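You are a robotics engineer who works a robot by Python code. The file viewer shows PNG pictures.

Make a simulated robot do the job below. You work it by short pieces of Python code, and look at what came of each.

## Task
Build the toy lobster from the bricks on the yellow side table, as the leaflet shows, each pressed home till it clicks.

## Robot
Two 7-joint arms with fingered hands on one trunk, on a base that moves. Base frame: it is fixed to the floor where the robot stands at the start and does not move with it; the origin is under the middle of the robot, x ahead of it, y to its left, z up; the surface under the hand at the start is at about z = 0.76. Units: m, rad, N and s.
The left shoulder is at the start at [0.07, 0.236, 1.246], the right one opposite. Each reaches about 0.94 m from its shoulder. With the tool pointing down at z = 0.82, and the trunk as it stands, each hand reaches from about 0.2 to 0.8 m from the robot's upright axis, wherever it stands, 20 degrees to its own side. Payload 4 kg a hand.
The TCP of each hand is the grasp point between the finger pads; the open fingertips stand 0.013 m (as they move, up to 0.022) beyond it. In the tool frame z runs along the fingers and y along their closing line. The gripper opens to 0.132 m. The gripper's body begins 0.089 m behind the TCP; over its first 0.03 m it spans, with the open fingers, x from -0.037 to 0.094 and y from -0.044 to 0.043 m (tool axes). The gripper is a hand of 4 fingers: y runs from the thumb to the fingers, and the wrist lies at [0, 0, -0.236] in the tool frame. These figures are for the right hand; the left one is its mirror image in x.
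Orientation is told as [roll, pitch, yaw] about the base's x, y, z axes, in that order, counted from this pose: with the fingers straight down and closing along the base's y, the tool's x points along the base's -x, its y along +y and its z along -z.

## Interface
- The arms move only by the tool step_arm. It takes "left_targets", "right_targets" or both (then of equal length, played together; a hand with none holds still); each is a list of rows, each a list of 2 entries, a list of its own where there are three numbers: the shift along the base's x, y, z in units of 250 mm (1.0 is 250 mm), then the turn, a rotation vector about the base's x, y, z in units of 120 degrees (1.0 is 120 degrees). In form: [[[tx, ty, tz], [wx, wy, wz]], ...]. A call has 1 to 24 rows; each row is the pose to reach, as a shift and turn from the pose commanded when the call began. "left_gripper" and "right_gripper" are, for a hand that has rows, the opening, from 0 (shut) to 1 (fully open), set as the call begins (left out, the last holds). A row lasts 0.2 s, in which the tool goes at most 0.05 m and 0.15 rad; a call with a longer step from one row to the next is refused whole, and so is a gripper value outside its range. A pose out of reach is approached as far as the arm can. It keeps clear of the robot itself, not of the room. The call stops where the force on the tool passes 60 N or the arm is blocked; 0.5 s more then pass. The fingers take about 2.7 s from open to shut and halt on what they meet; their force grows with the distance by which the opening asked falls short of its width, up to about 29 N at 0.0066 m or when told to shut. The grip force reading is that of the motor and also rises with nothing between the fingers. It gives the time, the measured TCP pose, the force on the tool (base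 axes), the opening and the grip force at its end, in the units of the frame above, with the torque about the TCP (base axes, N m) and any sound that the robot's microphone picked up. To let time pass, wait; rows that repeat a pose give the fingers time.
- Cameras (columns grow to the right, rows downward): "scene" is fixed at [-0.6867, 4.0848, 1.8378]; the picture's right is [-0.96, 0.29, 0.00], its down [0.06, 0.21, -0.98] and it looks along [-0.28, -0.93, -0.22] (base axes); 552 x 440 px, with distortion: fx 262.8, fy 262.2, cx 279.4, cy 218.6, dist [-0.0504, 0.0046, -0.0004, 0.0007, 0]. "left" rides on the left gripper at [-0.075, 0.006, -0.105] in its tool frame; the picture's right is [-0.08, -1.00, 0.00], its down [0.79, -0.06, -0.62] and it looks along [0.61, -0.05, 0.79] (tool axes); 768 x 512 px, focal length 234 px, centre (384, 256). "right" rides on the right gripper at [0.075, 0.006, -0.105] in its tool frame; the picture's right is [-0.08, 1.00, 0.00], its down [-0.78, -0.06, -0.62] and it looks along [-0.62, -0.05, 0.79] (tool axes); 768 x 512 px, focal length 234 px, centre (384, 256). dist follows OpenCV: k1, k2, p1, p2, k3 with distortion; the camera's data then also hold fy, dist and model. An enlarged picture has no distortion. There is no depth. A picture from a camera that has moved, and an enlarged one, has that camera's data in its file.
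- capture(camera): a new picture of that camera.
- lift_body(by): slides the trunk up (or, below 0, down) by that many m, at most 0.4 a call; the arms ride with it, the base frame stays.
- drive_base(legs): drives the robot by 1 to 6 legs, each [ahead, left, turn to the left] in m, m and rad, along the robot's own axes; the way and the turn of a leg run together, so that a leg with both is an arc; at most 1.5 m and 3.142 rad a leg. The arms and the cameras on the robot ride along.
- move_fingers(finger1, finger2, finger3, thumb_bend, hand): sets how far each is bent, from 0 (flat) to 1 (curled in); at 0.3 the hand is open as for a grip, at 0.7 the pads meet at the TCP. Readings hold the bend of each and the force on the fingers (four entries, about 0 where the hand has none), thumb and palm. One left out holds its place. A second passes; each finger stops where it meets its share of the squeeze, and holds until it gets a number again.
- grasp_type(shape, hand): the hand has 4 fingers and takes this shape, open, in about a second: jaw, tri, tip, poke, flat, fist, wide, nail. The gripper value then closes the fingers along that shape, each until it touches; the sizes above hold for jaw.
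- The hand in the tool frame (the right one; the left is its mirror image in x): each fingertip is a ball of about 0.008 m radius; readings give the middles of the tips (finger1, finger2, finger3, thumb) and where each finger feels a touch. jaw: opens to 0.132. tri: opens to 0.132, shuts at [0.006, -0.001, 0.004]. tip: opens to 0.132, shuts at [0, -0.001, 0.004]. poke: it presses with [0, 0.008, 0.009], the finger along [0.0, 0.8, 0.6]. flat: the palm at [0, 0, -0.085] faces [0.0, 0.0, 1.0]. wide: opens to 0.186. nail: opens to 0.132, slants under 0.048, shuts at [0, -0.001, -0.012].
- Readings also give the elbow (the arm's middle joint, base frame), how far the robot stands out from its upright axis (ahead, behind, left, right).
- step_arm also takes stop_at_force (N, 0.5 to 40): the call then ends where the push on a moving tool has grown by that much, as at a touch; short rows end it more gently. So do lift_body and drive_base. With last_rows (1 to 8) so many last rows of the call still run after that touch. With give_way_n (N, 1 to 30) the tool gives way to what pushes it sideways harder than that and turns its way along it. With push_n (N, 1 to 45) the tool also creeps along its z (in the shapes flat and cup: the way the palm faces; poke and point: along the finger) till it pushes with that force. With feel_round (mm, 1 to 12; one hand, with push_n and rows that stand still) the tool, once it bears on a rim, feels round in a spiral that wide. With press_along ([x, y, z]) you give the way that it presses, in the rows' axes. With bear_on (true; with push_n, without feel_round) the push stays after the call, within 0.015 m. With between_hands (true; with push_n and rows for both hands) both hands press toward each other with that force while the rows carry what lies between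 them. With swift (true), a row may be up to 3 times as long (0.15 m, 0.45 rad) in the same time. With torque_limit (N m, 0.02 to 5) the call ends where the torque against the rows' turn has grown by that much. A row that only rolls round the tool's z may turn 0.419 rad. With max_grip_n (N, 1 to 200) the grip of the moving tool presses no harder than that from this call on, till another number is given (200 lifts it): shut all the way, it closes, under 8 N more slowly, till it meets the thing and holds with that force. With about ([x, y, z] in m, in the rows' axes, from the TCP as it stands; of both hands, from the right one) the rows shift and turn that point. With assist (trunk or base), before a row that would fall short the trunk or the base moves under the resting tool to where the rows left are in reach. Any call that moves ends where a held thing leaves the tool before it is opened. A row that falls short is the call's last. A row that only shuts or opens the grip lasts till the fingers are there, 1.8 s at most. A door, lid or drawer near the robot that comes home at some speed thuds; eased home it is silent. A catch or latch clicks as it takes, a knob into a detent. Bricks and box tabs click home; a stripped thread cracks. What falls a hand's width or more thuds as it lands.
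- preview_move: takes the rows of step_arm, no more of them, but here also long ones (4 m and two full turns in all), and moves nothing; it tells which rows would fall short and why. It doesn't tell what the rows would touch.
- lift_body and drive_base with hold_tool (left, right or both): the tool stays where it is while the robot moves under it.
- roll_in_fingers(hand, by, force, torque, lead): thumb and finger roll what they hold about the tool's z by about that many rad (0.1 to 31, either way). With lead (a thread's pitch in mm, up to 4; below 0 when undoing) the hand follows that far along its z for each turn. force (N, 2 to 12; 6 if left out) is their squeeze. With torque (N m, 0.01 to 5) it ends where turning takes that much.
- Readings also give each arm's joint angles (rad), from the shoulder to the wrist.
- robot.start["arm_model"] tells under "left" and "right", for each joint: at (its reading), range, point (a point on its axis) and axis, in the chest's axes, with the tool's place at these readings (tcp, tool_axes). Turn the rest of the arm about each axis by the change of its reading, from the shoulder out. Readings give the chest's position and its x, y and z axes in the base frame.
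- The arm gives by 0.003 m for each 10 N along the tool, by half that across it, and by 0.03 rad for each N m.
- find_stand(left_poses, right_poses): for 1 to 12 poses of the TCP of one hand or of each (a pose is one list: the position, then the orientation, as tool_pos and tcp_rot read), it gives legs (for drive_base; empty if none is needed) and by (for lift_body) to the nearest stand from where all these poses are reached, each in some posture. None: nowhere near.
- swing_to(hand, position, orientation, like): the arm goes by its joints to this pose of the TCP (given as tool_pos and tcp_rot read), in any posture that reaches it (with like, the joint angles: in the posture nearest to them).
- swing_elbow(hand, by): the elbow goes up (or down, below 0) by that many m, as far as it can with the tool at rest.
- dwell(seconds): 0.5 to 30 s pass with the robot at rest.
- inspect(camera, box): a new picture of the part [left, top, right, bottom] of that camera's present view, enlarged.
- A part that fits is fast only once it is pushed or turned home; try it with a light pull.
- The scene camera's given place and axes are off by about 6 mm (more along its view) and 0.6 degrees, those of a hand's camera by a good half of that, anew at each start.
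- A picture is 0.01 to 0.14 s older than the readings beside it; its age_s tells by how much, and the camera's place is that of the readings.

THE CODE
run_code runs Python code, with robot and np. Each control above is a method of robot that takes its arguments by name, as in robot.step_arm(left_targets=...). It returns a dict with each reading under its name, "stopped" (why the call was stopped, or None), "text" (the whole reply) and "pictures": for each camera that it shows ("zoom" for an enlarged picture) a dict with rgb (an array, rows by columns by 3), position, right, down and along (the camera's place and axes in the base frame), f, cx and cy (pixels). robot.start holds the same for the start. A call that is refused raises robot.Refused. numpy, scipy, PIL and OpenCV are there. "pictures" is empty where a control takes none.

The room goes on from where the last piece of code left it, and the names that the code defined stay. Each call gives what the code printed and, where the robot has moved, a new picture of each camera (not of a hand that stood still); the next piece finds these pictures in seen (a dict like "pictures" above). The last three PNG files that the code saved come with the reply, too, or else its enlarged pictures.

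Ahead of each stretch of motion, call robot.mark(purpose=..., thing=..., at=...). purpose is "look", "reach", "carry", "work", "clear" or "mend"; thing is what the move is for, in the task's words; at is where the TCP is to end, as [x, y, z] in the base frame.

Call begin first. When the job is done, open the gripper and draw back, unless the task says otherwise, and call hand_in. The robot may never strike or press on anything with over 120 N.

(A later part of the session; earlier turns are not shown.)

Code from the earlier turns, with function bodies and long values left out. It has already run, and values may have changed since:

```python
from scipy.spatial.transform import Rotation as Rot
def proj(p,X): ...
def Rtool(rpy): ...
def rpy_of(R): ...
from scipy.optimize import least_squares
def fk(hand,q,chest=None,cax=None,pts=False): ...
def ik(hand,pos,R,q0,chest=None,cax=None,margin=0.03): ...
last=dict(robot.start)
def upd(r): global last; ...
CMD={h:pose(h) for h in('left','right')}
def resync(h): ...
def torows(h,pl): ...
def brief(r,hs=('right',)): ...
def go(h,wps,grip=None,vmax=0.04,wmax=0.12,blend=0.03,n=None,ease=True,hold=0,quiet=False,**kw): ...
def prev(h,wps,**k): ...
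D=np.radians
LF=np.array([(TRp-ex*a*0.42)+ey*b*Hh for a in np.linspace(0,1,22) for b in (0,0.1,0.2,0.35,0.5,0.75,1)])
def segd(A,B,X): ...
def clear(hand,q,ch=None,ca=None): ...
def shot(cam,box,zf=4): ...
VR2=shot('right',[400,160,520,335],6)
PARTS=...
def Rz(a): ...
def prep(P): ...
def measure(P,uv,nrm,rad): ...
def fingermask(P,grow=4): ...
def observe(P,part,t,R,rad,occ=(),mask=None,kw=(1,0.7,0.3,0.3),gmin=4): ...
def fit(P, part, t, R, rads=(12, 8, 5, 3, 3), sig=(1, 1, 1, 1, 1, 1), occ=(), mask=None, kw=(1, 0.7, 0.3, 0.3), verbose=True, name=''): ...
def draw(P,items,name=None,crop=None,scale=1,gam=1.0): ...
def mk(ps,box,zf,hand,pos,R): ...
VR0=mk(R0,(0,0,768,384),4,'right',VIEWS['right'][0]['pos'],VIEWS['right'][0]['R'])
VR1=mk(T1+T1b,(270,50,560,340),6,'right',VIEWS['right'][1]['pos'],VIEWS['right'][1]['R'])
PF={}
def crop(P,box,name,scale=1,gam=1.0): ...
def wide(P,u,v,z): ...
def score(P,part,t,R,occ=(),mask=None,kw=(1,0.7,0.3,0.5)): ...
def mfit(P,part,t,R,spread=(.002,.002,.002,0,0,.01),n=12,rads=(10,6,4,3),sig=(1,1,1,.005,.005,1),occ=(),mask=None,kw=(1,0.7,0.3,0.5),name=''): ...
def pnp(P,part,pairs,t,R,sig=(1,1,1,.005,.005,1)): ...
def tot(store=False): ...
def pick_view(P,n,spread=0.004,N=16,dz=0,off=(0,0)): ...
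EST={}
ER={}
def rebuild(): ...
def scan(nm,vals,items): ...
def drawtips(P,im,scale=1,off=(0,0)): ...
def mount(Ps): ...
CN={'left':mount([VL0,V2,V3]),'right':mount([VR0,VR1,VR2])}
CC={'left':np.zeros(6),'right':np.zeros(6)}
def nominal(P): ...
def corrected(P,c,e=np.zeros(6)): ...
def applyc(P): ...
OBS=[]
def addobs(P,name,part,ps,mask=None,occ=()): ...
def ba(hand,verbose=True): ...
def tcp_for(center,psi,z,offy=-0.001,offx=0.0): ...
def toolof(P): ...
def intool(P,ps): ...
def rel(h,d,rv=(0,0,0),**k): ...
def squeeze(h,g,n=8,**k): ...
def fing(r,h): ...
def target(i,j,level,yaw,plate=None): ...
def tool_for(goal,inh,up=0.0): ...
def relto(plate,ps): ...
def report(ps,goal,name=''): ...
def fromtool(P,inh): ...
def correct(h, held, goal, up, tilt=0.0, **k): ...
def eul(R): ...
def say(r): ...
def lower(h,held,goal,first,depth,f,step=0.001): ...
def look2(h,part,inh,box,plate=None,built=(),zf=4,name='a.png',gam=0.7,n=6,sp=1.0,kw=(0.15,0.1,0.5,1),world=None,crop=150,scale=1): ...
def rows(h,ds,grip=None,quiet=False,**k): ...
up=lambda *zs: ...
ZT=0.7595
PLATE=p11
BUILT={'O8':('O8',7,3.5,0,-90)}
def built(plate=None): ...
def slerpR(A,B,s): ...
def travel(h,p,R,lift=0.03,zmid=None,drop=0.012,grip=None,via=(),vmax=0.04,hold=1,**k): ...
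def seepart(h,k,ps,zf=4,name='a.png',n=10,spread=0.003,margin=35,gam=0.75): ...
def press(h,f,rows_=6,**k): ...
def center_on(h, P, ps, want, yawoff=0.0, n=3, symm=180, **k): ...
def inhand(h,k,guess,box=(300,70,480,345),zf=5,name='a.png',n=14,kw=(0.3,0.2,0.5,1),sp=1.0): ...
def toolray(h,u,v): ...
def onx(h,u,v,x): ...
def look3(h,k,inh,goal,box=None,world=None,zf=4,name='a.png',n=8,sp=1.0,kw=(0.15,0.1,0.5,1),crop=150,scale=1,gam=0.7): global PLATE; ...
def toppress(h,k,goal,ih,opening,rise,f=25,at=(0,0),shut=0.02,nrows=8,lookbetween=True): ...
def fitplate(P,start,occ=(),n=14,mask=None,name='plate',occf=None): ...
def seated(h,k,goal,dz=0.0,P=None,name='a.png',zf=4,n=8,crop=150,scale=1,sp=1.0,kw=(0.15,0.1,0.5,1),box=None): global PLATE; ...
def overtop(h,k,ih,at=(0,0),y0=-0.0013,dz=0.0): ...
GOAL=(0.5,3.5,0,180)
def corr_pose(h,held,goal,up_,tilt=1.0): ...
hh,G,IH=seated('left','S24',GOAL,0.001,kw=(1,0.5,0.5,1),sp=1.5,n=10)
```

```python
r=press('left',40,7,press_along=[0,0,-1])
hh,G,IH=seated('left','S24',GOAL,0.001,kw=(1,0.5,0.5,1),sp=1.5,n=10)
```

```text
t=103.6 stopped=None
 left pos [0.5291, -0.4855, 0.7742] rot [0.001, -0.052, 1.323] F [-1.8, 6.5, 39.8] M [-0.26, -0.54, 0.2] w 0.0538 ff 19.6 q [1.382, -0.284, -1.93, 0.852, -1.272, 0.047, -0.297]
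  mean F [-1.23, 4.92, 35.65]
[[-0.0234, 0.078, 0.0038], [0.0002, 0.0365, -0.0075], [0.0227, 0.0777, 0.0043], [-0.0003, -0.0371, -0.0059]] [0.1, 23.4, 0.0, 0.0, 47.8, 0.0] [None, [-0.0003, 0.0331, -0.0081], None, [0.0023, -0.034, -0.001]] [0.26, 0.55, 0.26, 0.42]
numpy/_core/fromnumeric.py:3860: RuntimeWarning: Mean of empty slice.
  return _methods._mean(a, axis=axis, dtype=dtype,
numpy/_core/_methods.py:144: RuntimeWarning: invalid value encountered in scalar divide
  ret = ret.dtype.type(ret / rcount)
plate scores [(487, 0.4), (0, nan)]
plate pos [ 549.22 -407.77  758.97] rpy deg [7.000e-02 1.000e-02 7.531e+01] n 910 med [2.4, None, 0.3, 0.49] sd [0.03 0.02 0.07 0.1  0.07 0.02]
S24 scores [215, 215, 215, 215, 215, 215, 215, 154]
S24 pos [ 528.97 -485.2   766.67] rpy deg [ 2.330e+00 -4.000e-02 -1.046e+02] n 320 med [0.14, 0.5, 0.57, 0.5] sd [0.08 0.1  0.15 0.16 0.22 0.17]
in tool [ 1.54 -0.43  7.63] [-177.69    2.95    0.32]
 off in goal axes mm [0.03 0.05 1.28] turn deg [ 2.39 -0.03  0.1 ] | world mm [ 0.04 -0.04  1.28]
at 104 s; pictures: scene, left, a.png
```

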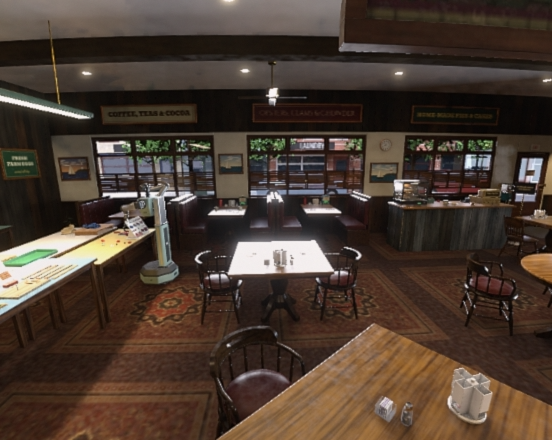

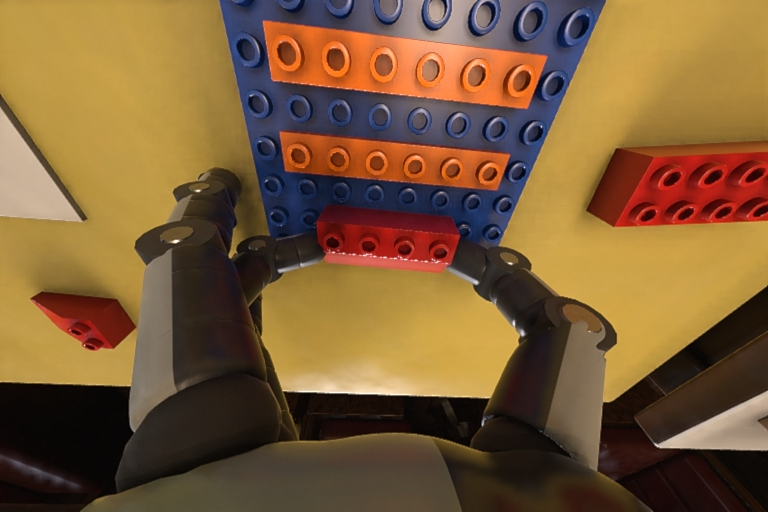

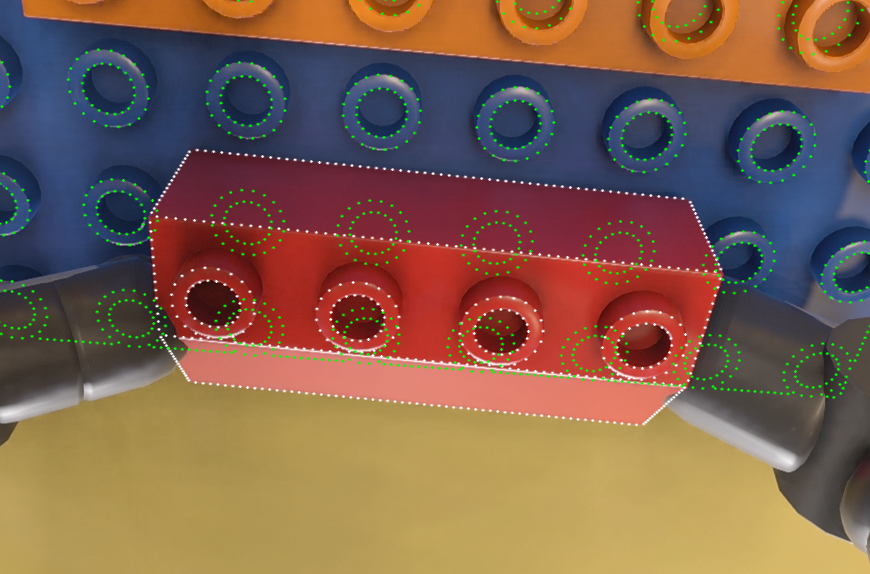

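```python
p0,R0c=CMD['left'];Rl=Rtool((0,0,rpy_of(R0c)[2]))
zs=[10,13,15,19,26,36,46,50];pl=[(p0+[0,0,z*1e-3],slerpR(R0c,Rl,np.clip((z-19)/31,0,1))) for z in zs]
r=upd(robot.step_arm(left_targets=torows('left',pl),left_gripper=0.55));CMD['left']=pl[-1];brief(r,('left',));say(r);fing(r,'left')
hh,G,IH2=seated('left','S24',GOAL,0.001,kw=(1,0.5,0.5,1),sp=1.5,n=10)
```

```text
t=106.0 stopped=None
 left pos [0.5251, -0.4836, 0.8072] rot [0.003, -0.007, 1.317] F [0.6, -0.1, -0.6] M [0.02, -0.02, -0.01] w 0.0736 ff 0.1 q [1.477, -0.183, -1.902, 1.082, -1.255, 0.063, -0.187]
[[-0.0222, 0.1023, -0.0122], [0.0005, 0.0458, 0.0046], [0.0226, 0.1024, -0.0116], [-0.0006, -0.0452, 0.0044]] [0.1, 0.0, 0.1, 0.0, 0.1, 0.1] None [0.01, 0.48, 0.01, 0.47]
plate scores [(622, 0.39), (622, 0.39)]
plate pos [ 548.94 -407.68  759.42] rpy deg [ 1.000e-02 -4.000e-02  7.519e+01] n 1124 med [1.42, None, 0.29, 0.46] sd [0.03 0.02 0.09 0.11 0.09 0.03]
S24 scores [252, 252, 252, 252, 252, 252, 252, 140]
S24 pos [ 528.53 -484.99  767.08] rpy deg [ 2.4200e+00  2.0000e-02 -1.0473e+02] n 354 med [0.12, 0.16, 0.36, 0.45] sd [0.09 0.12 0.2  0.2  0.26 0.17]
in tool [ 2.76 -4.08 40.84] [-1.775e+02  3.400e-01  7.000e-02]
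 off in goal axes mm [-0.04  0.03  1.32] turn deg [ 2.43 -0.02  0.08] | world mm [0.04 0.03 1.32]
at 106 s; pictures: scene, left, a.png
```

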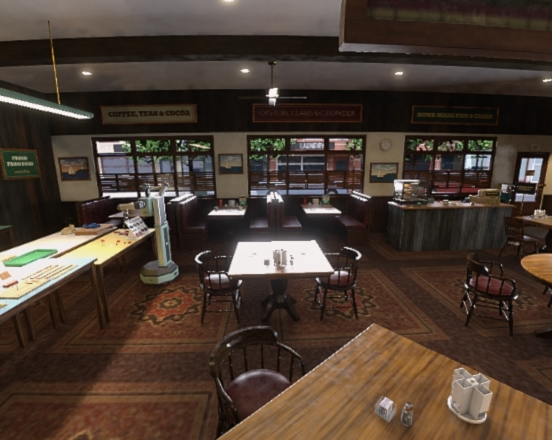

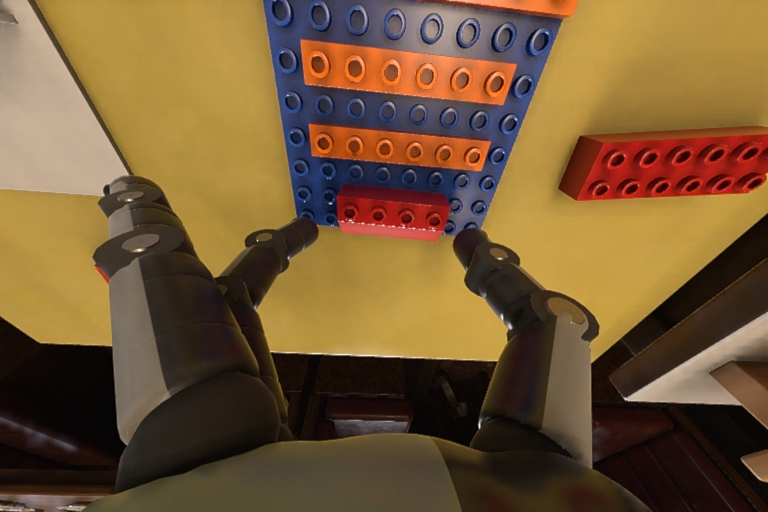

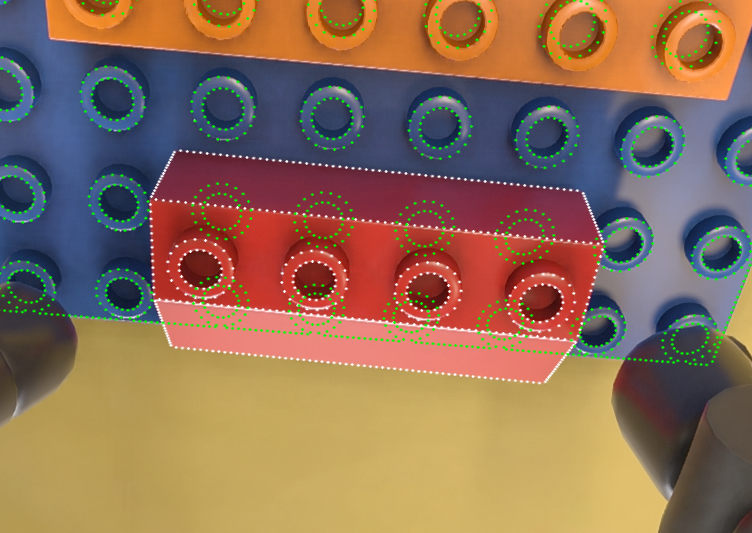

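```python
d=overtop('left','S24',IH2,at=(-0.006,0.008),y0=-0.002);print(d)
dn=lambda z:np.array([0,0,-z*1e-3])
r=rows('left',[d*0.3,d*0.6,d,d,d,d+dn(3),d+dn(9),d+dn(14),d+dn(15)],grip=0.0,max_grip_n=8)
r=press('left',30,9)
hh,G,IH2=seated('left','S24',GOAL,0.0,kw=(1,0.5,0.5,1),sp=1.5,n=10)
```

```text
[0.00961815 0.00097187 0.        ]
t=108.3 stopped=None
 left pos [0.5363, -0.4824, 0.7903] rot [0.003, -0.007, 1.315] F [-0.1, 0.3, 0.2] M [-0.02, 0.01, 0.01] w 0.0217 ff 0.1 q [1.45, -0.199, -1.929, 1.014, -1.229, 0.072, -0.232]
[[-0.0222, 0.1023, -0.0122], [-0.0007, 0.0158, -0.0111], [0.0226, 0.1024, -0.0116], [0.0003, -0.0243, -0.0115]] [0.1, 0.1, 0.0, 0.0, 0.1, 0.0] None [0.01, 0.71, 0.01, 0.51]
t=110.6 stopped=None
 left pos [0.5336, -0.4838, 0.7814] rot [-0.003, -0.005, 1.316] F [-2.5, 1.3, 30.2] M [0.07, -0.1, -0.01] w 0.0054 ff 7.6 q [1.426, -0.218, -1.946, 0.967, -1.21, 0.07, -0.253]
  mean F [-1.54, 1.1, 21.0]
[[-0.0228, 0.088, -0.0014], [0.0005, 0.0027, -0.0162], [0.0224, 0.0826, 0.0016], [0.0002, -0.0109, -0.0175]] [0.0, 23.2, 0.0, 0.1, 0.0, 0.0] [None, [-0.0026, 0.0009, -0.0108], None, None] [0.15, 0.79, 0.22, 0.96]
plate scores [(568, 0.43), (567, 0.57)]
plate pos [ 549.43 -407.28  760.76] rpy deg [5.000e-02 3.000e-02 7.522e+01] n 1076 med [2.09, None, 0.31, 0.53] sd [0.03 0.02 0.07 0.09 0.07 0.02]
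S24 scores [120, 119, 119, 119, 119, 119, 118, 118]
S24 pos [ 529.02 -484.61  767.64] rpy deg [  -0.16   -1.07 -104.86] n 187 med [0.15, 0.58, 0.82, 0.65] sd [0.12 0.12 0.23 0.31 0.38 0.25]
in tool [ 3.51  5.41 14.85] [179.62   1.3    0.2 ]
 off in goal axes mm [-0.02 -0.02  0.45] turn deg [-0.11 -1.04 -0.09] | world mm [-0.01  0.02  0.45]
at 111 s; pictures: scene, left, a.png
```

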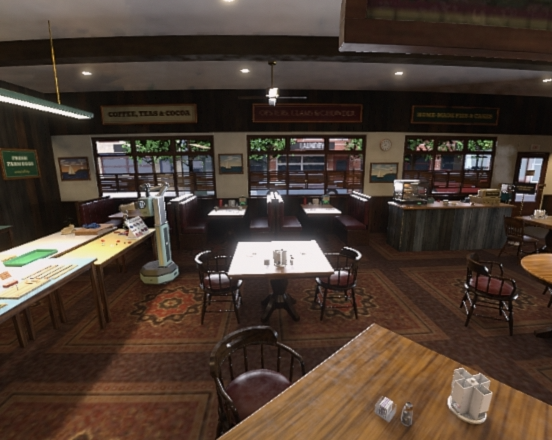

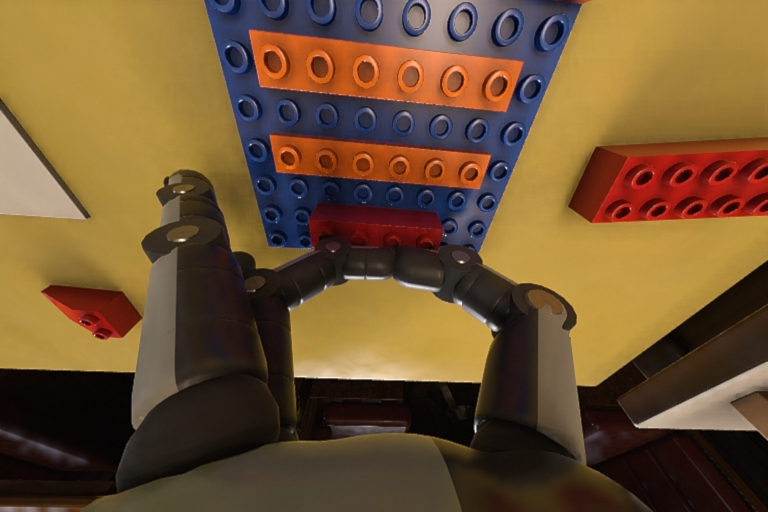

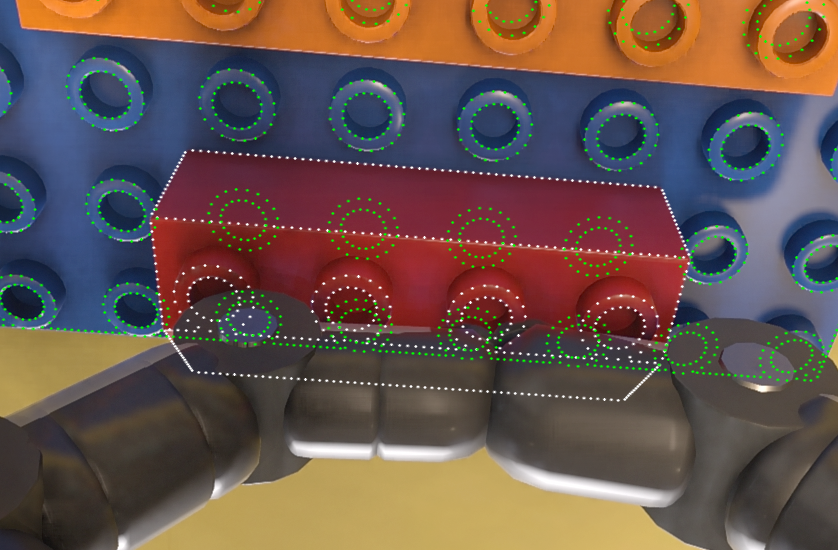

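```python
r=press('left',42,6)
hh,G,IH2=seated('left','S24',GOAL,0.0,kw=(1,0.5,0.5,1),sp=1.5,n=10)
```

```text
t=112.0 stopped=None
 left pos [0.5342, -0.4843, 0.7802] rot [-0.003, -0.005, 1.318] F [-3.8, 3.8, 44.5] M [0.13, -0.02, 0.05] w 0.0071 ff 7.8 q [1.421, -0.225, -1.95, 0.951, -1.208, 0.073, -0.258]
  mean F [-3.27, 2.36, 39.01]
  >> heard: click
[[-0.023, 0.0892, -0.0012], [0.0009, 0.0036, -0.0171], [0.0238, 0.0778, 0.0047], [0.0002, -0.0114, -0.0181]] [0.1, 34.2, 0.0, 0.0, 24.7, 0.0] [None, [-0.0031, 0.0037, -0.0106], None, [-0.0033, -0.0095, -0.0124]] [0.15, 0.79, 0.27, 0.97]
plate scores [(541, 0.43), (540, 0.43)]
plate pos [ 549.46 -407.66  759.93] rpy deg [7.000e-02 2.000e-02 7.529e+01] n 1043 med [2.12, None, 0.3, 0.59] sd [0.03 0.02 0.07 0.09 0.07 0.02]
S24 scores [118, 118, 118, 117, 117, 117, 117, 97]
S24 pos [ 529.16 -485.01  766.59] rpy deg [  -0.25   -0.25 -104.82] n 186 med [0.13, 0.72, 0.85, 0.58] sd [0.12 0.12 0.22 0.31 0.37 0.25]
in tool [ 3.01  5.46 14.03] [179.5    0.47   0.33]
 off in goal axes mm [-0.03 -0.01  0.22] turn deg [-0.17 -0.22 -0.11] | world mm [-0.01  0.03  0.22]
at 112 s; pictures: scene, a.png
```

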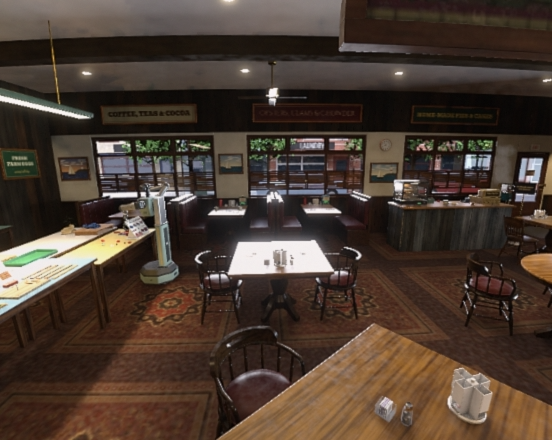

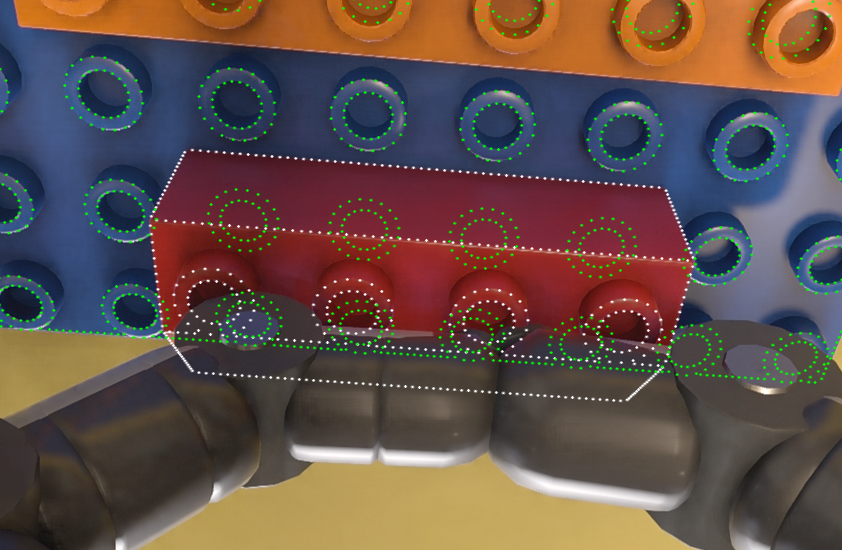

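```python
BUILT['tail']=('S24',0.5,3.5,0,180)
robot.mark(purpose='reach',thing='red 2x2 slope (head)',at=[0.518,0.081,0.763])
p,R=tcp_for(EST['S22b'][0],D(56.9),0.792,offy=-0.001,offx=-0.003)
r=rows('left',up(14,28,45),quiet=True)
r=travel('left',p,R,lift=0.015,via=[(0.585,-0.2,0.84),(0.57,-0.03,0.835)],drop=0.025,grip=0.335,vmax=0.046);fing(r,'left')
V,f=seepart('left','S22',EST['S22b'],n=14);VS,fS=V,f
# the right arm's way to its working posture, checked on the model
ch=np.array(last['chest position']);ca=np.array(last['chest axes'])
ca=Rz(last['robot x, y, heading'][2])
qa=np.array(last['right_joint angles']);print(fk('right',qa,ch,ca)[0],last['right_tool_pos'])
for tg in[(0.55,-0.6,0.95),(0.6,-0.55,0.92),(0.66,-0.49,0.87),(0.5,-0.68,1.0)]:
    qb,e=ik('right',np.array(tg),Rtool((0,0,D(-6.7))),np.array([1.6,0.5,-2.1,1.3,-1.1,0.2,0.8]),ch,ca);print(tg,np.round(qb,2),round(e,4))
    for s in np.linspace(0,1,7):
        q=qa+s*(qb-qa);pp,RR,PP=fk('right',q,ch,ca,True);print('   ',np.round(pp,2),'tilt',round(np.degrees(np.arccos(-RR[2,2]))),'elbow',np.round(PP[3],2),'clear %.2f hand %.2f'%(clear('right',q,ch,ca),segd(PP[5],pp,LF)))
```

```text
t=117.8 stopped=None
 left pos [0.5187, 0.0803, 0.7922] rot [-0.003, 0.004, 0.996] F [-0.6, 0.4, -0.5] M [0.01, 0.01, -0.01] w 0.0424 ff 0.1 q [1.611, 1.506, -2.15, 2.133, -1.096, -0.274, -1.241]
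[[-0.0235, 0.0977, -0.0076], [0.0001, 0.0302, -0.0114], [0.0233, 0.0996, -0.0098], [0.0005, -0.032, -0.0127]] [0.0, 0.0, 0.0, 0.0, 0.0, 0.1] None [0.05, 0.6, 0.03, 0.42]
S22 scores [130, 130, 130, 130, 130, 130, 128, 123]
S22 pos [518.9   83.5  758.64] rpy deg [-1.000e-02  4.000e-02  5.702e+01] n 180 med [0.28, 0.39, 0.37, 0.33] sd [0.1  0.15 0.3  0.17 0.17 0.29]
in tool [-3.04  1.73 34.  ] [-179.71    0.22  179.96]
[ 0.19432067 -0.68085143  1.10703092] [0.1992, -0.684, 1.1072]
(0.55, -0.6, 0.95) [ 1.87  0.53 -2.03  1.53 -1.28  0.27  0.75] 0.0
code72:15: RuntimeWarning: invalid value encountered in arccos
  q=qa+s*(qb-qa);pp,RR,PP=fk('right',q,ch,ca,True);print('   ',np.round(pp,2),'tilt',round(np.degrees(np.arccos(-RR[2,2]))),'elbow',np.round(PP[3],2),'clear %.2f hand %.2f'%(clear('right',q,ch,ca),segd(PP[5],pp,LF)))
Traceback (most recent call last):
  File "code72", line 15, in <module>
    q=qa+s*(qb-qa);pp,RR,PP=fk('right',q,ch,ca,True);print('   ',np.round(pp,2),'tilt',round(np.degrees(np.arccos(-RR[2,2]))),'elbow',np.round(PP[3],2),'clear %.2f hand %.2f'%(clear('right',q,ch,ca),segd(PP[5],pp,LF)))
                                                                                       ~~~~~^^^^^^^^^^^^^^^^^^^^^^^^^^^^^^^^^
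ValueError: cannot convert float NaN to integer
at 118 s; pictures: scene, right, left, a.png
```

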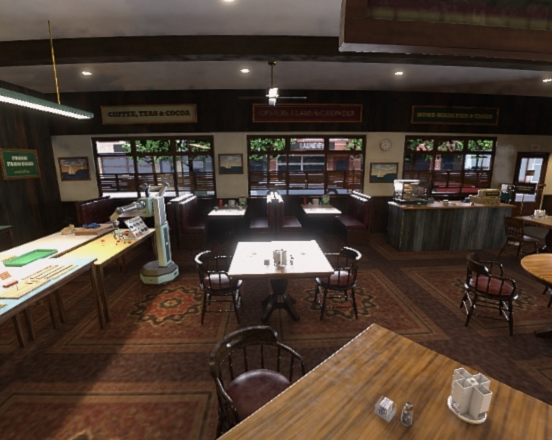

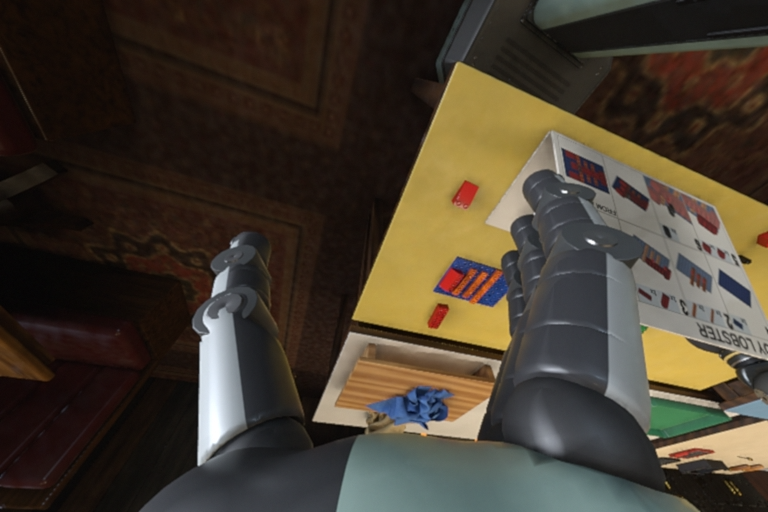

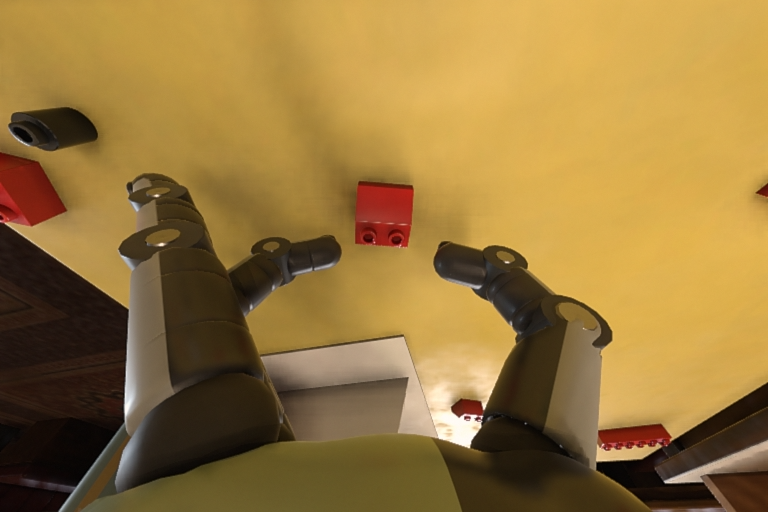

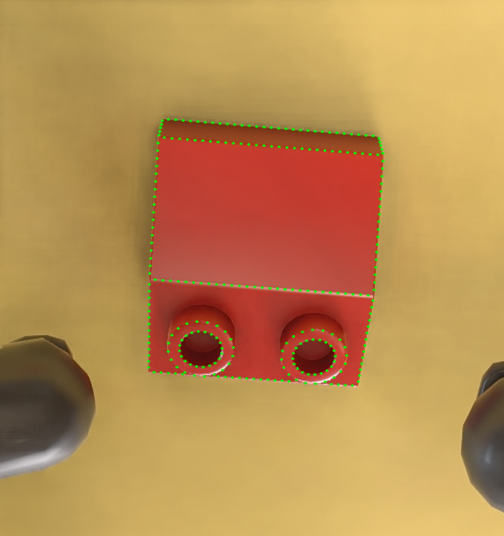

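```python
for tg in[(0.55,-0.6,0.95),(0.62,-0.54,0.92),(0.5,-0.68,1.0)]:
    qb,e=ik('right',np.array(tg),Rtool((0,0,D(-6.7))),np.array([1.6,0.5,-2.1,1.3,-1.1,0.2,0.8]),ch,ca);print(tg,np.round(qb,2),round(e,4))
    for s in np.linspace(0,1,7):
        q=qa+s*(qb-qa);pp,RR,PP=fk('right',q,ch,ca,True);print('   ',np.round(pp,2),'tilt',round(np.degrees(np.arccos(np.clip(-RR[2,2],-1,1)))),'elbow',np.round(PP[3],2),'clear %.2f hand %.2f'%(clear('right',q,ch,ca),segd(PP[5],pp,LF)))
print(prev('right',[((0.45,-0.66,1.0),Rtool((0,0,0))),((0.69,-0.48,0.83),Rtool((0,0,D(-6.7))))]))
print(prev('right',[((0.25,-0.7,0.9),Rtool((0,0,0))),((0.69,-0.48,0.83),Rtool((0,0,D(-6.7))))]))
```

```text
(0.55, -0.6, 0.95) [ 1.87  0.53 -2.03  1.53 -1.28  0.27  0.75] 0.0
    [ 0.19 -0.68  1.11] tilt 0 elbow [-0.1  -0.68  1.46] clear 0.30 hand 0.29
    [ 0.25 -0.69  1.07] tilt 18 elbow [-0.11 -0.74  1.37] clear 0.30 hand 0.26
    [ 0.31 -0.67  1.03] tilt 31 elbow [-0.07 -0.78  1.28] clear 0.30 hand 0.23
    [ 0.38 -0.63  0.99] tilt 36 elbow [ 0.02 -0.8   1.23] clear 0.30 hand 0.20
    [ 0.45 -0.58  0.96] tilt 33 elbow [ 0.12 -0.79  1.22] clear 0.27 hand 0.19
    [ 0.5  -0.56  0.94] tilt 20 elbow [ 0.22 -0.76  1.26] clear 0.25 hand 0.22
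    [ 0.55 -0.6   0.95] tilt 0 elbow [ 0.29 -0.7   1.33] clear 0.27 hand 0.27
(0.62, -0.54, 0.92) [ 1.77  0.25 -2.05  1.21 -1.24  0.33  0.74] 0.0
    [ 0.19 -0.68  1.11] tilt 0 elbow [-0.1  -0.68  1.46] clear 0.30 hand 0.29
    [ 0.26 -0.69  1.07] tilt 21 elbow [-0.1  -0.75  1.35] clear 0.30 hand 0.26
    [ 0.34 -0.67  1.02] tilt 36 elbow [-0.04 -0.79  1.26] clear 0.30 hand 0.23
    [ 0.42 -0.61  0.97] tilt 42 elbow [ 0.06 -0.8   1.21] clear 0.30 hand 0.20
    [ 0.49 -0.55  0.93] tilt 38 elbow [ 0.18 -0.77  1.2 ] clear 0.26 hand 0.22
    [ 0.55 -0.52  0.9 ] tilt 23 elbow [ 0.29 -0.71  1.24] clear 0.25 hand 0.25
    [ 0.62 -0.54  0.92] tilt 0 elbow [ 0.35 -0.62  1.31] clear 0.24 hand 0.31
(0.5, -0.68, 1.0) [ 2.    0.74 -2.05  1.61 -1.38  0.31  0.59] 0.0
    [ 0.19 -0.68  1.11] tilt 0 elbow [-0.1  -0.68  1.46] clear 0.30 hand 0.29
    [ 0.24 -0.69  1.08] tilt 17 elbow [-0.12 -0.73  1.37] clear 0.30 hand 0.27
    [ 0.29 -0.68  1.04] tilt 28 elbow [-0.08 -0.77  1.29] clear 0.30 hand 0.25
    [ 0.35 -0.66  1.01] tilt 33 elbow [-0.01 -0.8   1.25] clear 0.30 hand 0.22
    [ 0.41 -0.63  0.98] tilt 30 elbow [ 0.08 -0.8   1.24] clear 0.30 hand 0.21
    [ 0.46 -0.63  0.97] tilt 19 elbow [ 0.16 -0.78  1.28] clear 0.29 hand 0.24
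    [ 0.5  -0.68  1.  ] tilt 0 elbow [ 0.22 -0.74  1.35] clear 0.30 hand 0.30
right hand would fall short: row 11, 12, 13, 14, 15, 16, 17 (row 11: joint 1, 2 at its end (1 is at the shoulder); short by 0.04 m and 0.017 rad; another posture of the arm reaches the last pose; with assist the robot looks for a place from which the rows are in reach)
right fingertips at the last pose, as now bent (base frame): [[0.676, -0.404, 0.825], [0.699, -0.407, 0.825], [0.721, -0.41, 0.825], [0.681, -0.555, 0.827]]
right hand would fall short: row 13, 14, 15, 16, 17, 18, 19, 20 (row 13: joint 1, 2 at its end (1 is at the shoulder); short by 0.024 m and 0.0 rad; another posture of the arm reaches the last pose; with assist the robot looks for a place from which the rows are in reach)
right fingertips at the last pose, as now bent (base frame): [[0.676, -0.404, 0.825], [0.699, -0.407, 0.825], [0.721, -0.41, 0.825], [0.681, -0.555, 0.827]]
at 118 s; pictures: scene
```

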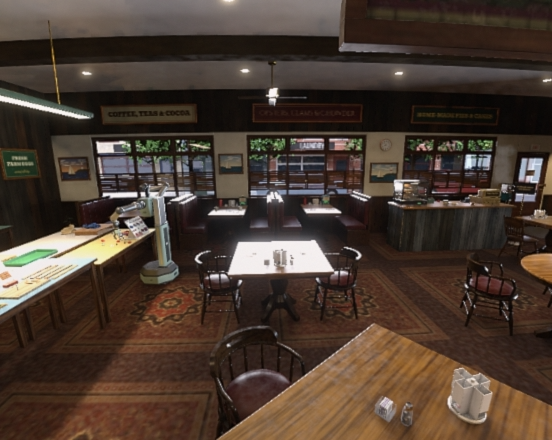

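```python
robot.mark(purpose='reach',thing='red 2x6 brick (body)',at=[0.692,-0.48,0.78])
r=upd(robot.swing_to(hand='right',position=[0.62,-0.53,0.92],orientation=[0,0,float(D(-6.7))],like=[1.75,0.23,-2.05,1.21,-1.23,0.33,0.74]));brief(r,('right',));print(r['right_elbow']);resync('right')
```

```text
t=123.3 stopped=None
 right pos [0.6203, -0.5298, 0.9201] rot [-0.001, 0.003, -0.121] F [0.1, -0.7, -0.3] M [0.0, 0.07, -0.03] w 0.132 ff 0.1 q [1.758, 0.26, -1.99, 1.243, -1.276, 0.288, 0.763]
[0.3593, -0.6286, 1.3027]
at 123 s; pictures: scene, right
```

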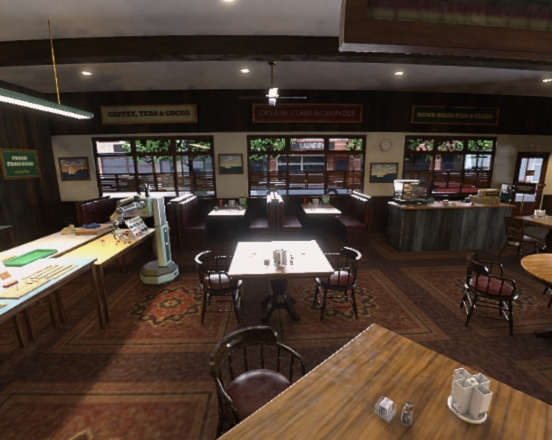

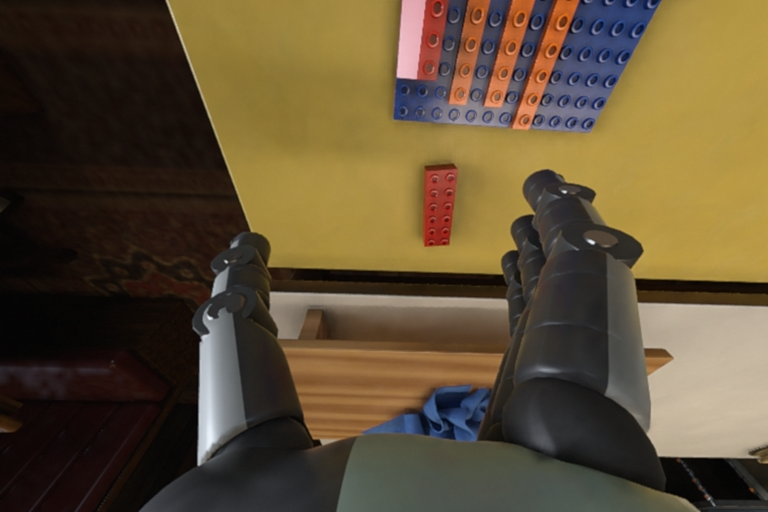

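```python
W1=applyc(shot('right',[380,0,680,260],5))
pl_=fitplate(W1,(PLATE[0]+[-0.005,0.004,0.003],PLATE[1]),built(),mask=np.zeros(W1['rgb'].shape[:2],bool))
b_=mfit(W1,PARTS['B26'],np.array([0.682,-0.478,pl_[0][2]]),Rz(D(-6.7)),spread=(.003,.003,.001,0,0,.01),n=14,rads=(20,12,7,4),sig=(1,1,.004,.01,.01,1),name='B26')
addobs(W1,'plateN',PARTS['plate'],pl_,None,built(pl_));addobs(W1,'B26',PARTS['B26'],b_)
for P,nm in((VR0,'R0'),(VR2,'R2')):
    ps=fitplate(P,PF[nm],mask=fingermask(P));addobs(P,'plate',PARTS['plate'],ps,fingermask(P))
    bb=mfit(P,PARTS['B26'],np.array([0.682,-0.478,0.762]),Rz(D(-6.7)),spread=(.004,.003,.001,0,0,.01),n=14,rads=(20,12,7,4),sig=(1,1,.004,.005,.005,1),name='B26');addobs(P,'B26',PARTS['B26'],bb)
addobs(VR1,'B26',PARTS['B26'],ER['B26']);addobs(VR1,'O8',PARTS['O8'],ER['O8'])
import inspect as _i
PRI={'plate':(0.5445,-0.4124,D(75.94)),'plateN':(0.549,-0.4075,D(75.2)),'O8':(0.705,-0.1824,D(79.1))}
def ba2(hand,pri=PRI):
    ob=[o for o in OBS if o['P']['hand']==hand];names=sorted({o['name'] for o in ob});vs=[]
    for o in ob:
        if not any(o['P'] is v for v in vs): vs.append(o['P'])
    x0=[CC[hand]*1e3,[ZT*1e3]]
    for n in names:
        ps=[o['ps'] for o in ob if o['name']==n][-1];x0.append([ps[0][0]*1e3,ps[0][1]*1e3,Rot.from_matrix(ps[1]).as_euler('xyz')[2]*1e3])
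    x0=np.concatenate(x0+[np.zeros(6*len(vs))]);nb=7+3*len(names)
    def f(x):
        x=x*1e-3;r=[x[:6]/np.r_[[.004]*3,[.005]*3],[(x[6]-0.7595)/0.0005],(x[nb:].reshape(-1,6)/np.r_[[.0007]*3,[.0015]*3]).ravel()]
        for i,n in enumerate(names):
            if n in pri: r.append((x[7+3*i:10+3*i]-pri[n])/[.001,.001,.003])
        for o in ob:
            i=names.index(o['name']);j=[v is o['P'] for v in vs].index(True);q=x[7+3*i:10+3*i]
            Pc=corrected(o['P'],x[:6],x[nb+6*j:nb+6*j+6])
            r.append(((proj(Pc,o['X']@Rz(q[2]).T+[q[0],q[1],x[6]])-o['m'])*o['n']).sum(1)*o['w']/1.5)
        return np.concatenate(r)
    s=least_squares(f,x0);x=s.x*1e-3;sd=np.sqrt(np.diag(np.linalg.inv(s.jac.T@s.jac)));CC[hand]=x[:6]
    print('cam',np.round(x[:6]*1e3,2),'sd',np.round(sd[:6],2),'ZT',round(x[6]*1e3,2),'cost',round(s.cost))
    for i,n in enumerate(names): print(' ',n,np.round(x[7+3*i:9+3*i]*1e3,1),round(np.degrees(x[9+3*i]),2),np.round(sd[7+3*i:10+3*i],2))
    print(np.round(x[nb:].reshape(-1,6)*1e3,1))
    return {n:(np.array([x[7+3*i],x[8+3*i],x[6]]),Rz(x[9+3*i])) for i,n in enumerate(names)}
BAR=ba2('right');CN['right']=mount([VR0,VR1,VR2,W1]);print(CN['right'][0])
p,R=tcp_for(BAR['B26'][0],D(-6.7),0.779,offy=-0.001,offx=0.008);print(p);print(prev('right',[(p,R)]))
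```

```text
plate scores [(939, 0.39), (870, 0.66)]
plate pos [ 544.95 -405.7   766.04] rpy deg [ 0.23 -0.12 75.39] n 1731 med [0.9, None, 0.41, 0.38] sd [0.03 0.08 0.18 0.09 0.11 0.02]
B26 scores [336, 335, 335, 335, 335, 335, 335, 334]
B26 pos [ 682.06 -478.75  764.71] rpy deg [ 0.22  0.1  -6.73] n 652 med [0.26, 0.29, 0.3, 0.39] sd [0.28 0.1  0.47 0.27 0.27 0.1 ]
plate scores [(2021, 0.46), (1992, 0.6)]
plate pos [ 539.78 -406.69  764.32] rpy deg [ 0.34 -0.42 76.05] n 3465 med [0.34, None, 0.43, 0.29] sd [0.13 0.06 0.32 0.19 0.2  0.06]
B26 scores [351, 351, 351, 351, 351, 351, 351, 351]
B26 pos [ 683.28 -477.26  761.35] rpy deg [ 0.15 -0.02 -6.72] n 640 med [0.13, 0.11, 0.48, 0.46] sd [1.16 0.47 1.66 0.27 0.26 0.21]
plate scores [(1828, 0.49), (1827, 0.49)]
plate pos [ 538.5  -406.92  764.86] rpy deg [ 0.39 -0.15 76.13] n 3263 med [0.49, None, 0.37, 0.53] sd [0.46 0.35 0.52 0.09 0.1  0.06]
B26 scores [316, 316, 316, 316, 316, 316, 316, 316]
B26 pos [ 684.69 -475.1   760.79] rpy deg [ 0.01 -0.05 -6.88] n 622 med [0.08, 0.12, 0.7, 0.57] sd [2.13 0.85 1.75 0.26 0.24 0.26]
cam [-0.79 -1.42  5.75 -4.4  -6.56  0.3 ] sd [0.82 0.79 0.68 1.16 1.31 1.33] ZT 759.59 cost 52
  B26 [ 686.1 -481.6] -6.95 [0.59 0.57 1.62]
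  O8 [ 704.3 -182.2] 79.02 [0.68 0.64 2.13]
  plate [ 544.2 -411.2] 75.85 [0.59 0.56 1.62]
  plateN [ 549.4 -407.9] 75.17 [0.59 0.55 1.63]
[[ 0.5  0.4  0.6 -0.6  0.3  0.1]
 [-0.3  0.1  0.4 -0.5 -0.2 -1.4]
 [-0.2 -0.4 -0.2  1.1 -0.5  0.5]
 [-0.  -0.2 -0.5 -0.3 -0.2  0.8]]
[ 0.07373776  0.00585769 -0.10602045]
[ 0.69414998 -0.48158864  0.779     ]
every row is in reach
right fingertips at the last pose, as now bent (base frame): [[0.679, -0.406, 0.774], [0.702, -0.408, 0.774], [0.725, -0.411, 0.774], [0.685, -0.556, 0.775]]
at 123 s; pictures: scene, 492_zoom.png, 493_zoom.png, 494_zoom.png
```

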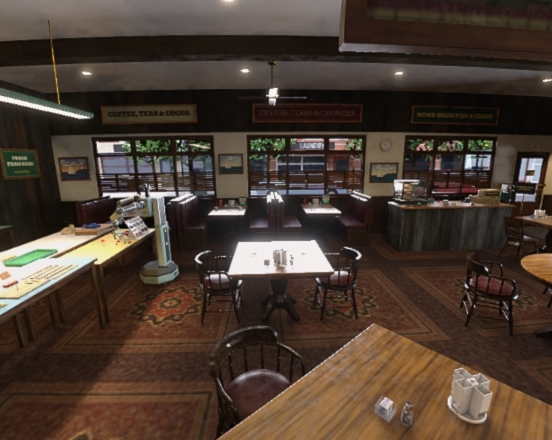

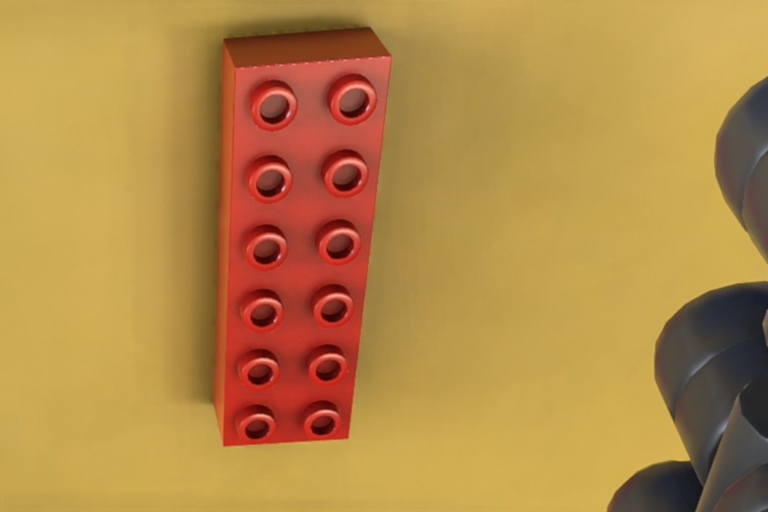

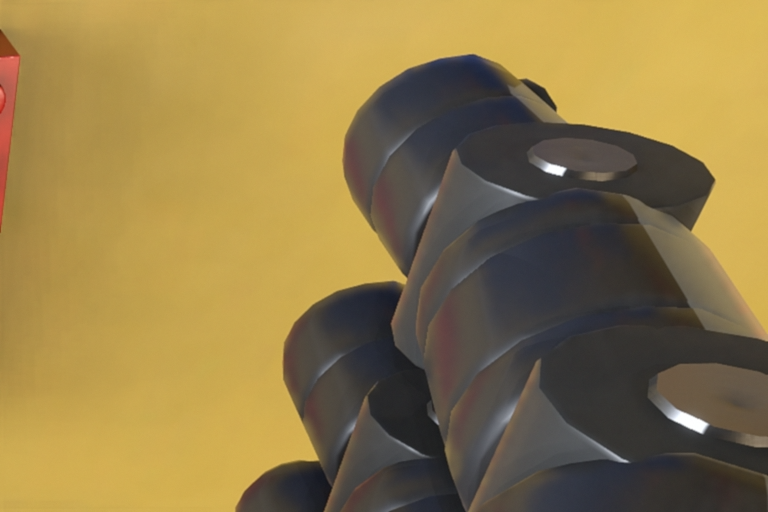

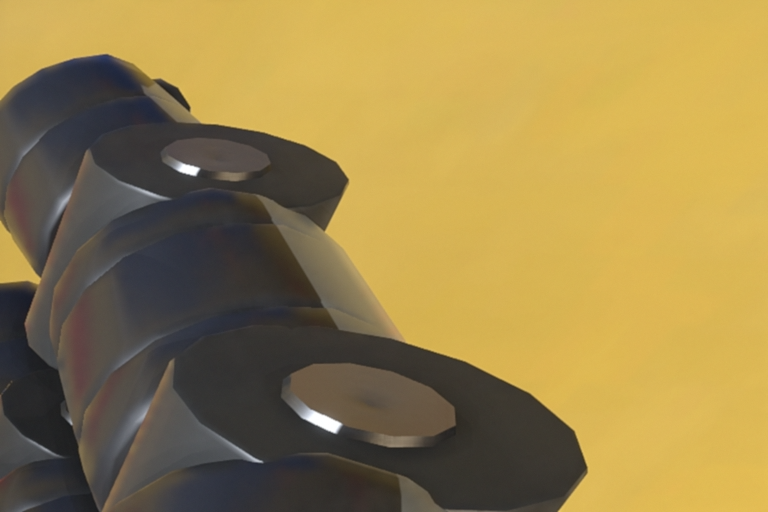

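```python
p,R=tcp_for(BAR['B26'][0],D(-6.95),0.801,offy=-0.001,offx=0.008)
r=go('right',[(p+[0,0,0.03],R),(p,R)],grip=0.36,vmax=0.02,hold=1);fing(r,'right')
V,f=seepart('right','B26',BAR['B26'],n=10)
```

```text
t=126.4 stopped=None
 right pos [0.6935, -0.4834, 0.801] rot [-0.004, -0.003, -0.118] F [0.9, 0.8, 0.6] M [0.03, -0.02, -0.04] w 0.0482 ff 0.1 q [1.443, -0.239, -2.342, 0.38, -1.105, 0.609, 0.595]
[[0.023, 0.0315, 0.0054], [-0.001, 0.0324, 0.005], [-0.0227, 0.0322, 0.0045], [-0.0002, -0.033, 0.0031]] [0.0, 0.0, 0.0, 0.0, 0.0, 0.1] None [0.56, 0.56, 0.56, 0.55]
B26 scores [391, 391, 391, 387, 167, 66, 52, 51]
B26 pos [ 686.79 -480.83  759.53] rpy deg [ 0.04  0.05 -6.93] n 565 med [0.31, 0.16, 0.37, 0.36] sd [0.07 0.06 0.13 0.15 0.11 0.06]
in tool [ 7.99  0.49 40.76] [-179.78   -0.21 -179.97]
at 126 s; pictures: scene, right, a.png
```

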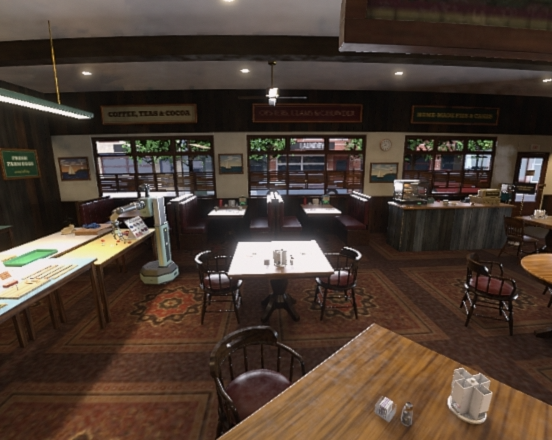

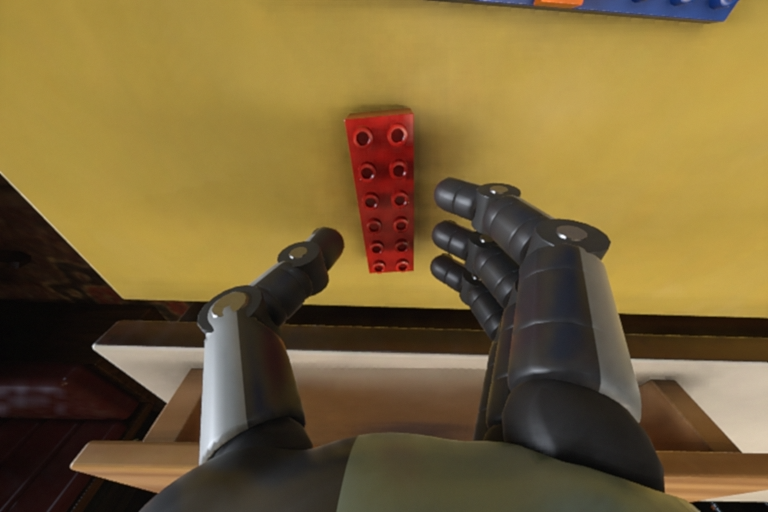

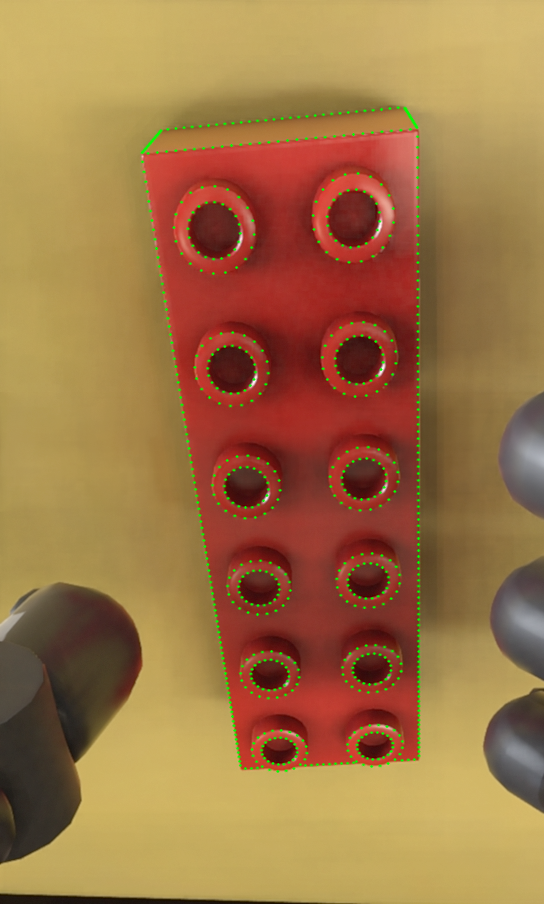

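```python
p0,R0c=CMD['right'];t=prev('right',[(p0+[0,0.001,-0.021],R0c)]);print(t)
if t.startswith('every'):
    r=center_on('right',V,f,(0.008,-0.0005,0.020))
    V,f=seepart('right','B26',f,n=4,spread=0.001,name=None)
    r=squeeze('right',0.0,25)
    robot.mark(purpose='carry',thing='red 2x6 brick (body)',at=[0.547,-0.415,0.792])
    r=rel('right',[0,0,0.04],vmax=0.012);fing(r,'right')
    IH=inhand('right','B26',(np.array([0.008,-0.0005,0.020]),np.diag([-1.,1,-1])),box=(320,100,450,310),kw=(0.5,0.3,0.5,1),sp=1.5)
```

```text
every row is in reach
right fingertips at the last pose, as now bent (base frame): [[0.675, -0.446, 0.775], [0.698, -0.449, 0.775], [0.72, -0.452, 0.775], [0.69, -0.514, 0.777]]
shift [  0.22   0.83 -20.78] turn [ 0.2   0.14 -0.03]
t=127.7 stopped=None
 right pos [0.6927, -0.4815, 0.7794] rot [0.006, -0.001, -0.119] F [-0.4, 0.1, 0.2] M [0.0, -0.04, -0.04] w 0.0483 ff 0.1 q [1.41, -0.255, -2.47, 0.377, -0.988, 0.696, 0.696]
B26 scores [365, 365, 365, 365]
B26 pos [ 685.53 -481.85  760.31] rpy deg [ 0.04  0.05 -6.96] n 568 med [0.43, 0.16, 0.45, 0.44] sd [0.07 0.06 0.1  0.15 0.1  0.05]
in tool [ 7.24 -0.62 19.41] [ 1.7976e+02 -1.1000e-01 -1.7996e+02]
t=129.2 stopped=None
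 right pos [0.6928, -0.4814, 0.7797] rot [0.007, 0.0, -0.12] F [0.4, -0.7, -0.5] M [0.03, -0.02, -0.01] w 0.0284 ff 25.2 q [1.412, -0.253, -2.466, 0.377, -0.99, 0.693, 0.695]
[-0.0003, 0.0209, 0.0049] [0.0001, -0.0248, 0.0029] [3.5, 3.3, 3.5, 0.0, 10.1, 0.1] ['right_touch: [[0.0232, 0.0149, 0.0054], [0.0005, 0.0151, 0.005], [-0.0222, 0.0154, 0.0053], [-0.0003, -0.0168, 0.0032]]']
t=130.7 stopped=None
 right pos [0.6946, -0.4805, 0.8199] rot [0.007, 0.0, -0.12] F [-0.7, 0.2, -0.1] M [0.0, -0.01, 0.02] w 0.0288 ff 25.7 q [1.511, -0.188, -2.299, 0.511, -1.103, 0.576, 0.639]
[[0.0227, 0.0202, 0.0044], [-0.0003, 0.0209, 0.0049], [-0.0234, 0.0208, 0.0054], [0.0002, -0.0224, 0.0031]] [7.5, 7.4, 7.5, 0.1, 22.5, 0.0] [[0.0224, 0.0148, 0.0049], [0.0003, 0.0144, 0.0045], [-0.0226, 0.0148, 0.0046], [0.0002, -0.0162, 0.0027]] [0.62, 0.62, 0.62, 0.61]
held scores [282, 282, 282, 282, 281, 162, 94, 91]
held pos [ 686.29 -480.3   799.96] rpy deg [-1.54  0.05 -6.92] n 531 med [0.26, 0.28, 0.42, 0.44] sd [0.07 0.1  0.09 0.26 0.11 0.05]
in tool [ 7.4  -0.71 19.13] [ 1.7821e+02 -8.0000e-02  1.7999e+02]
at 131 s; pictures: scene, right, a.png
```

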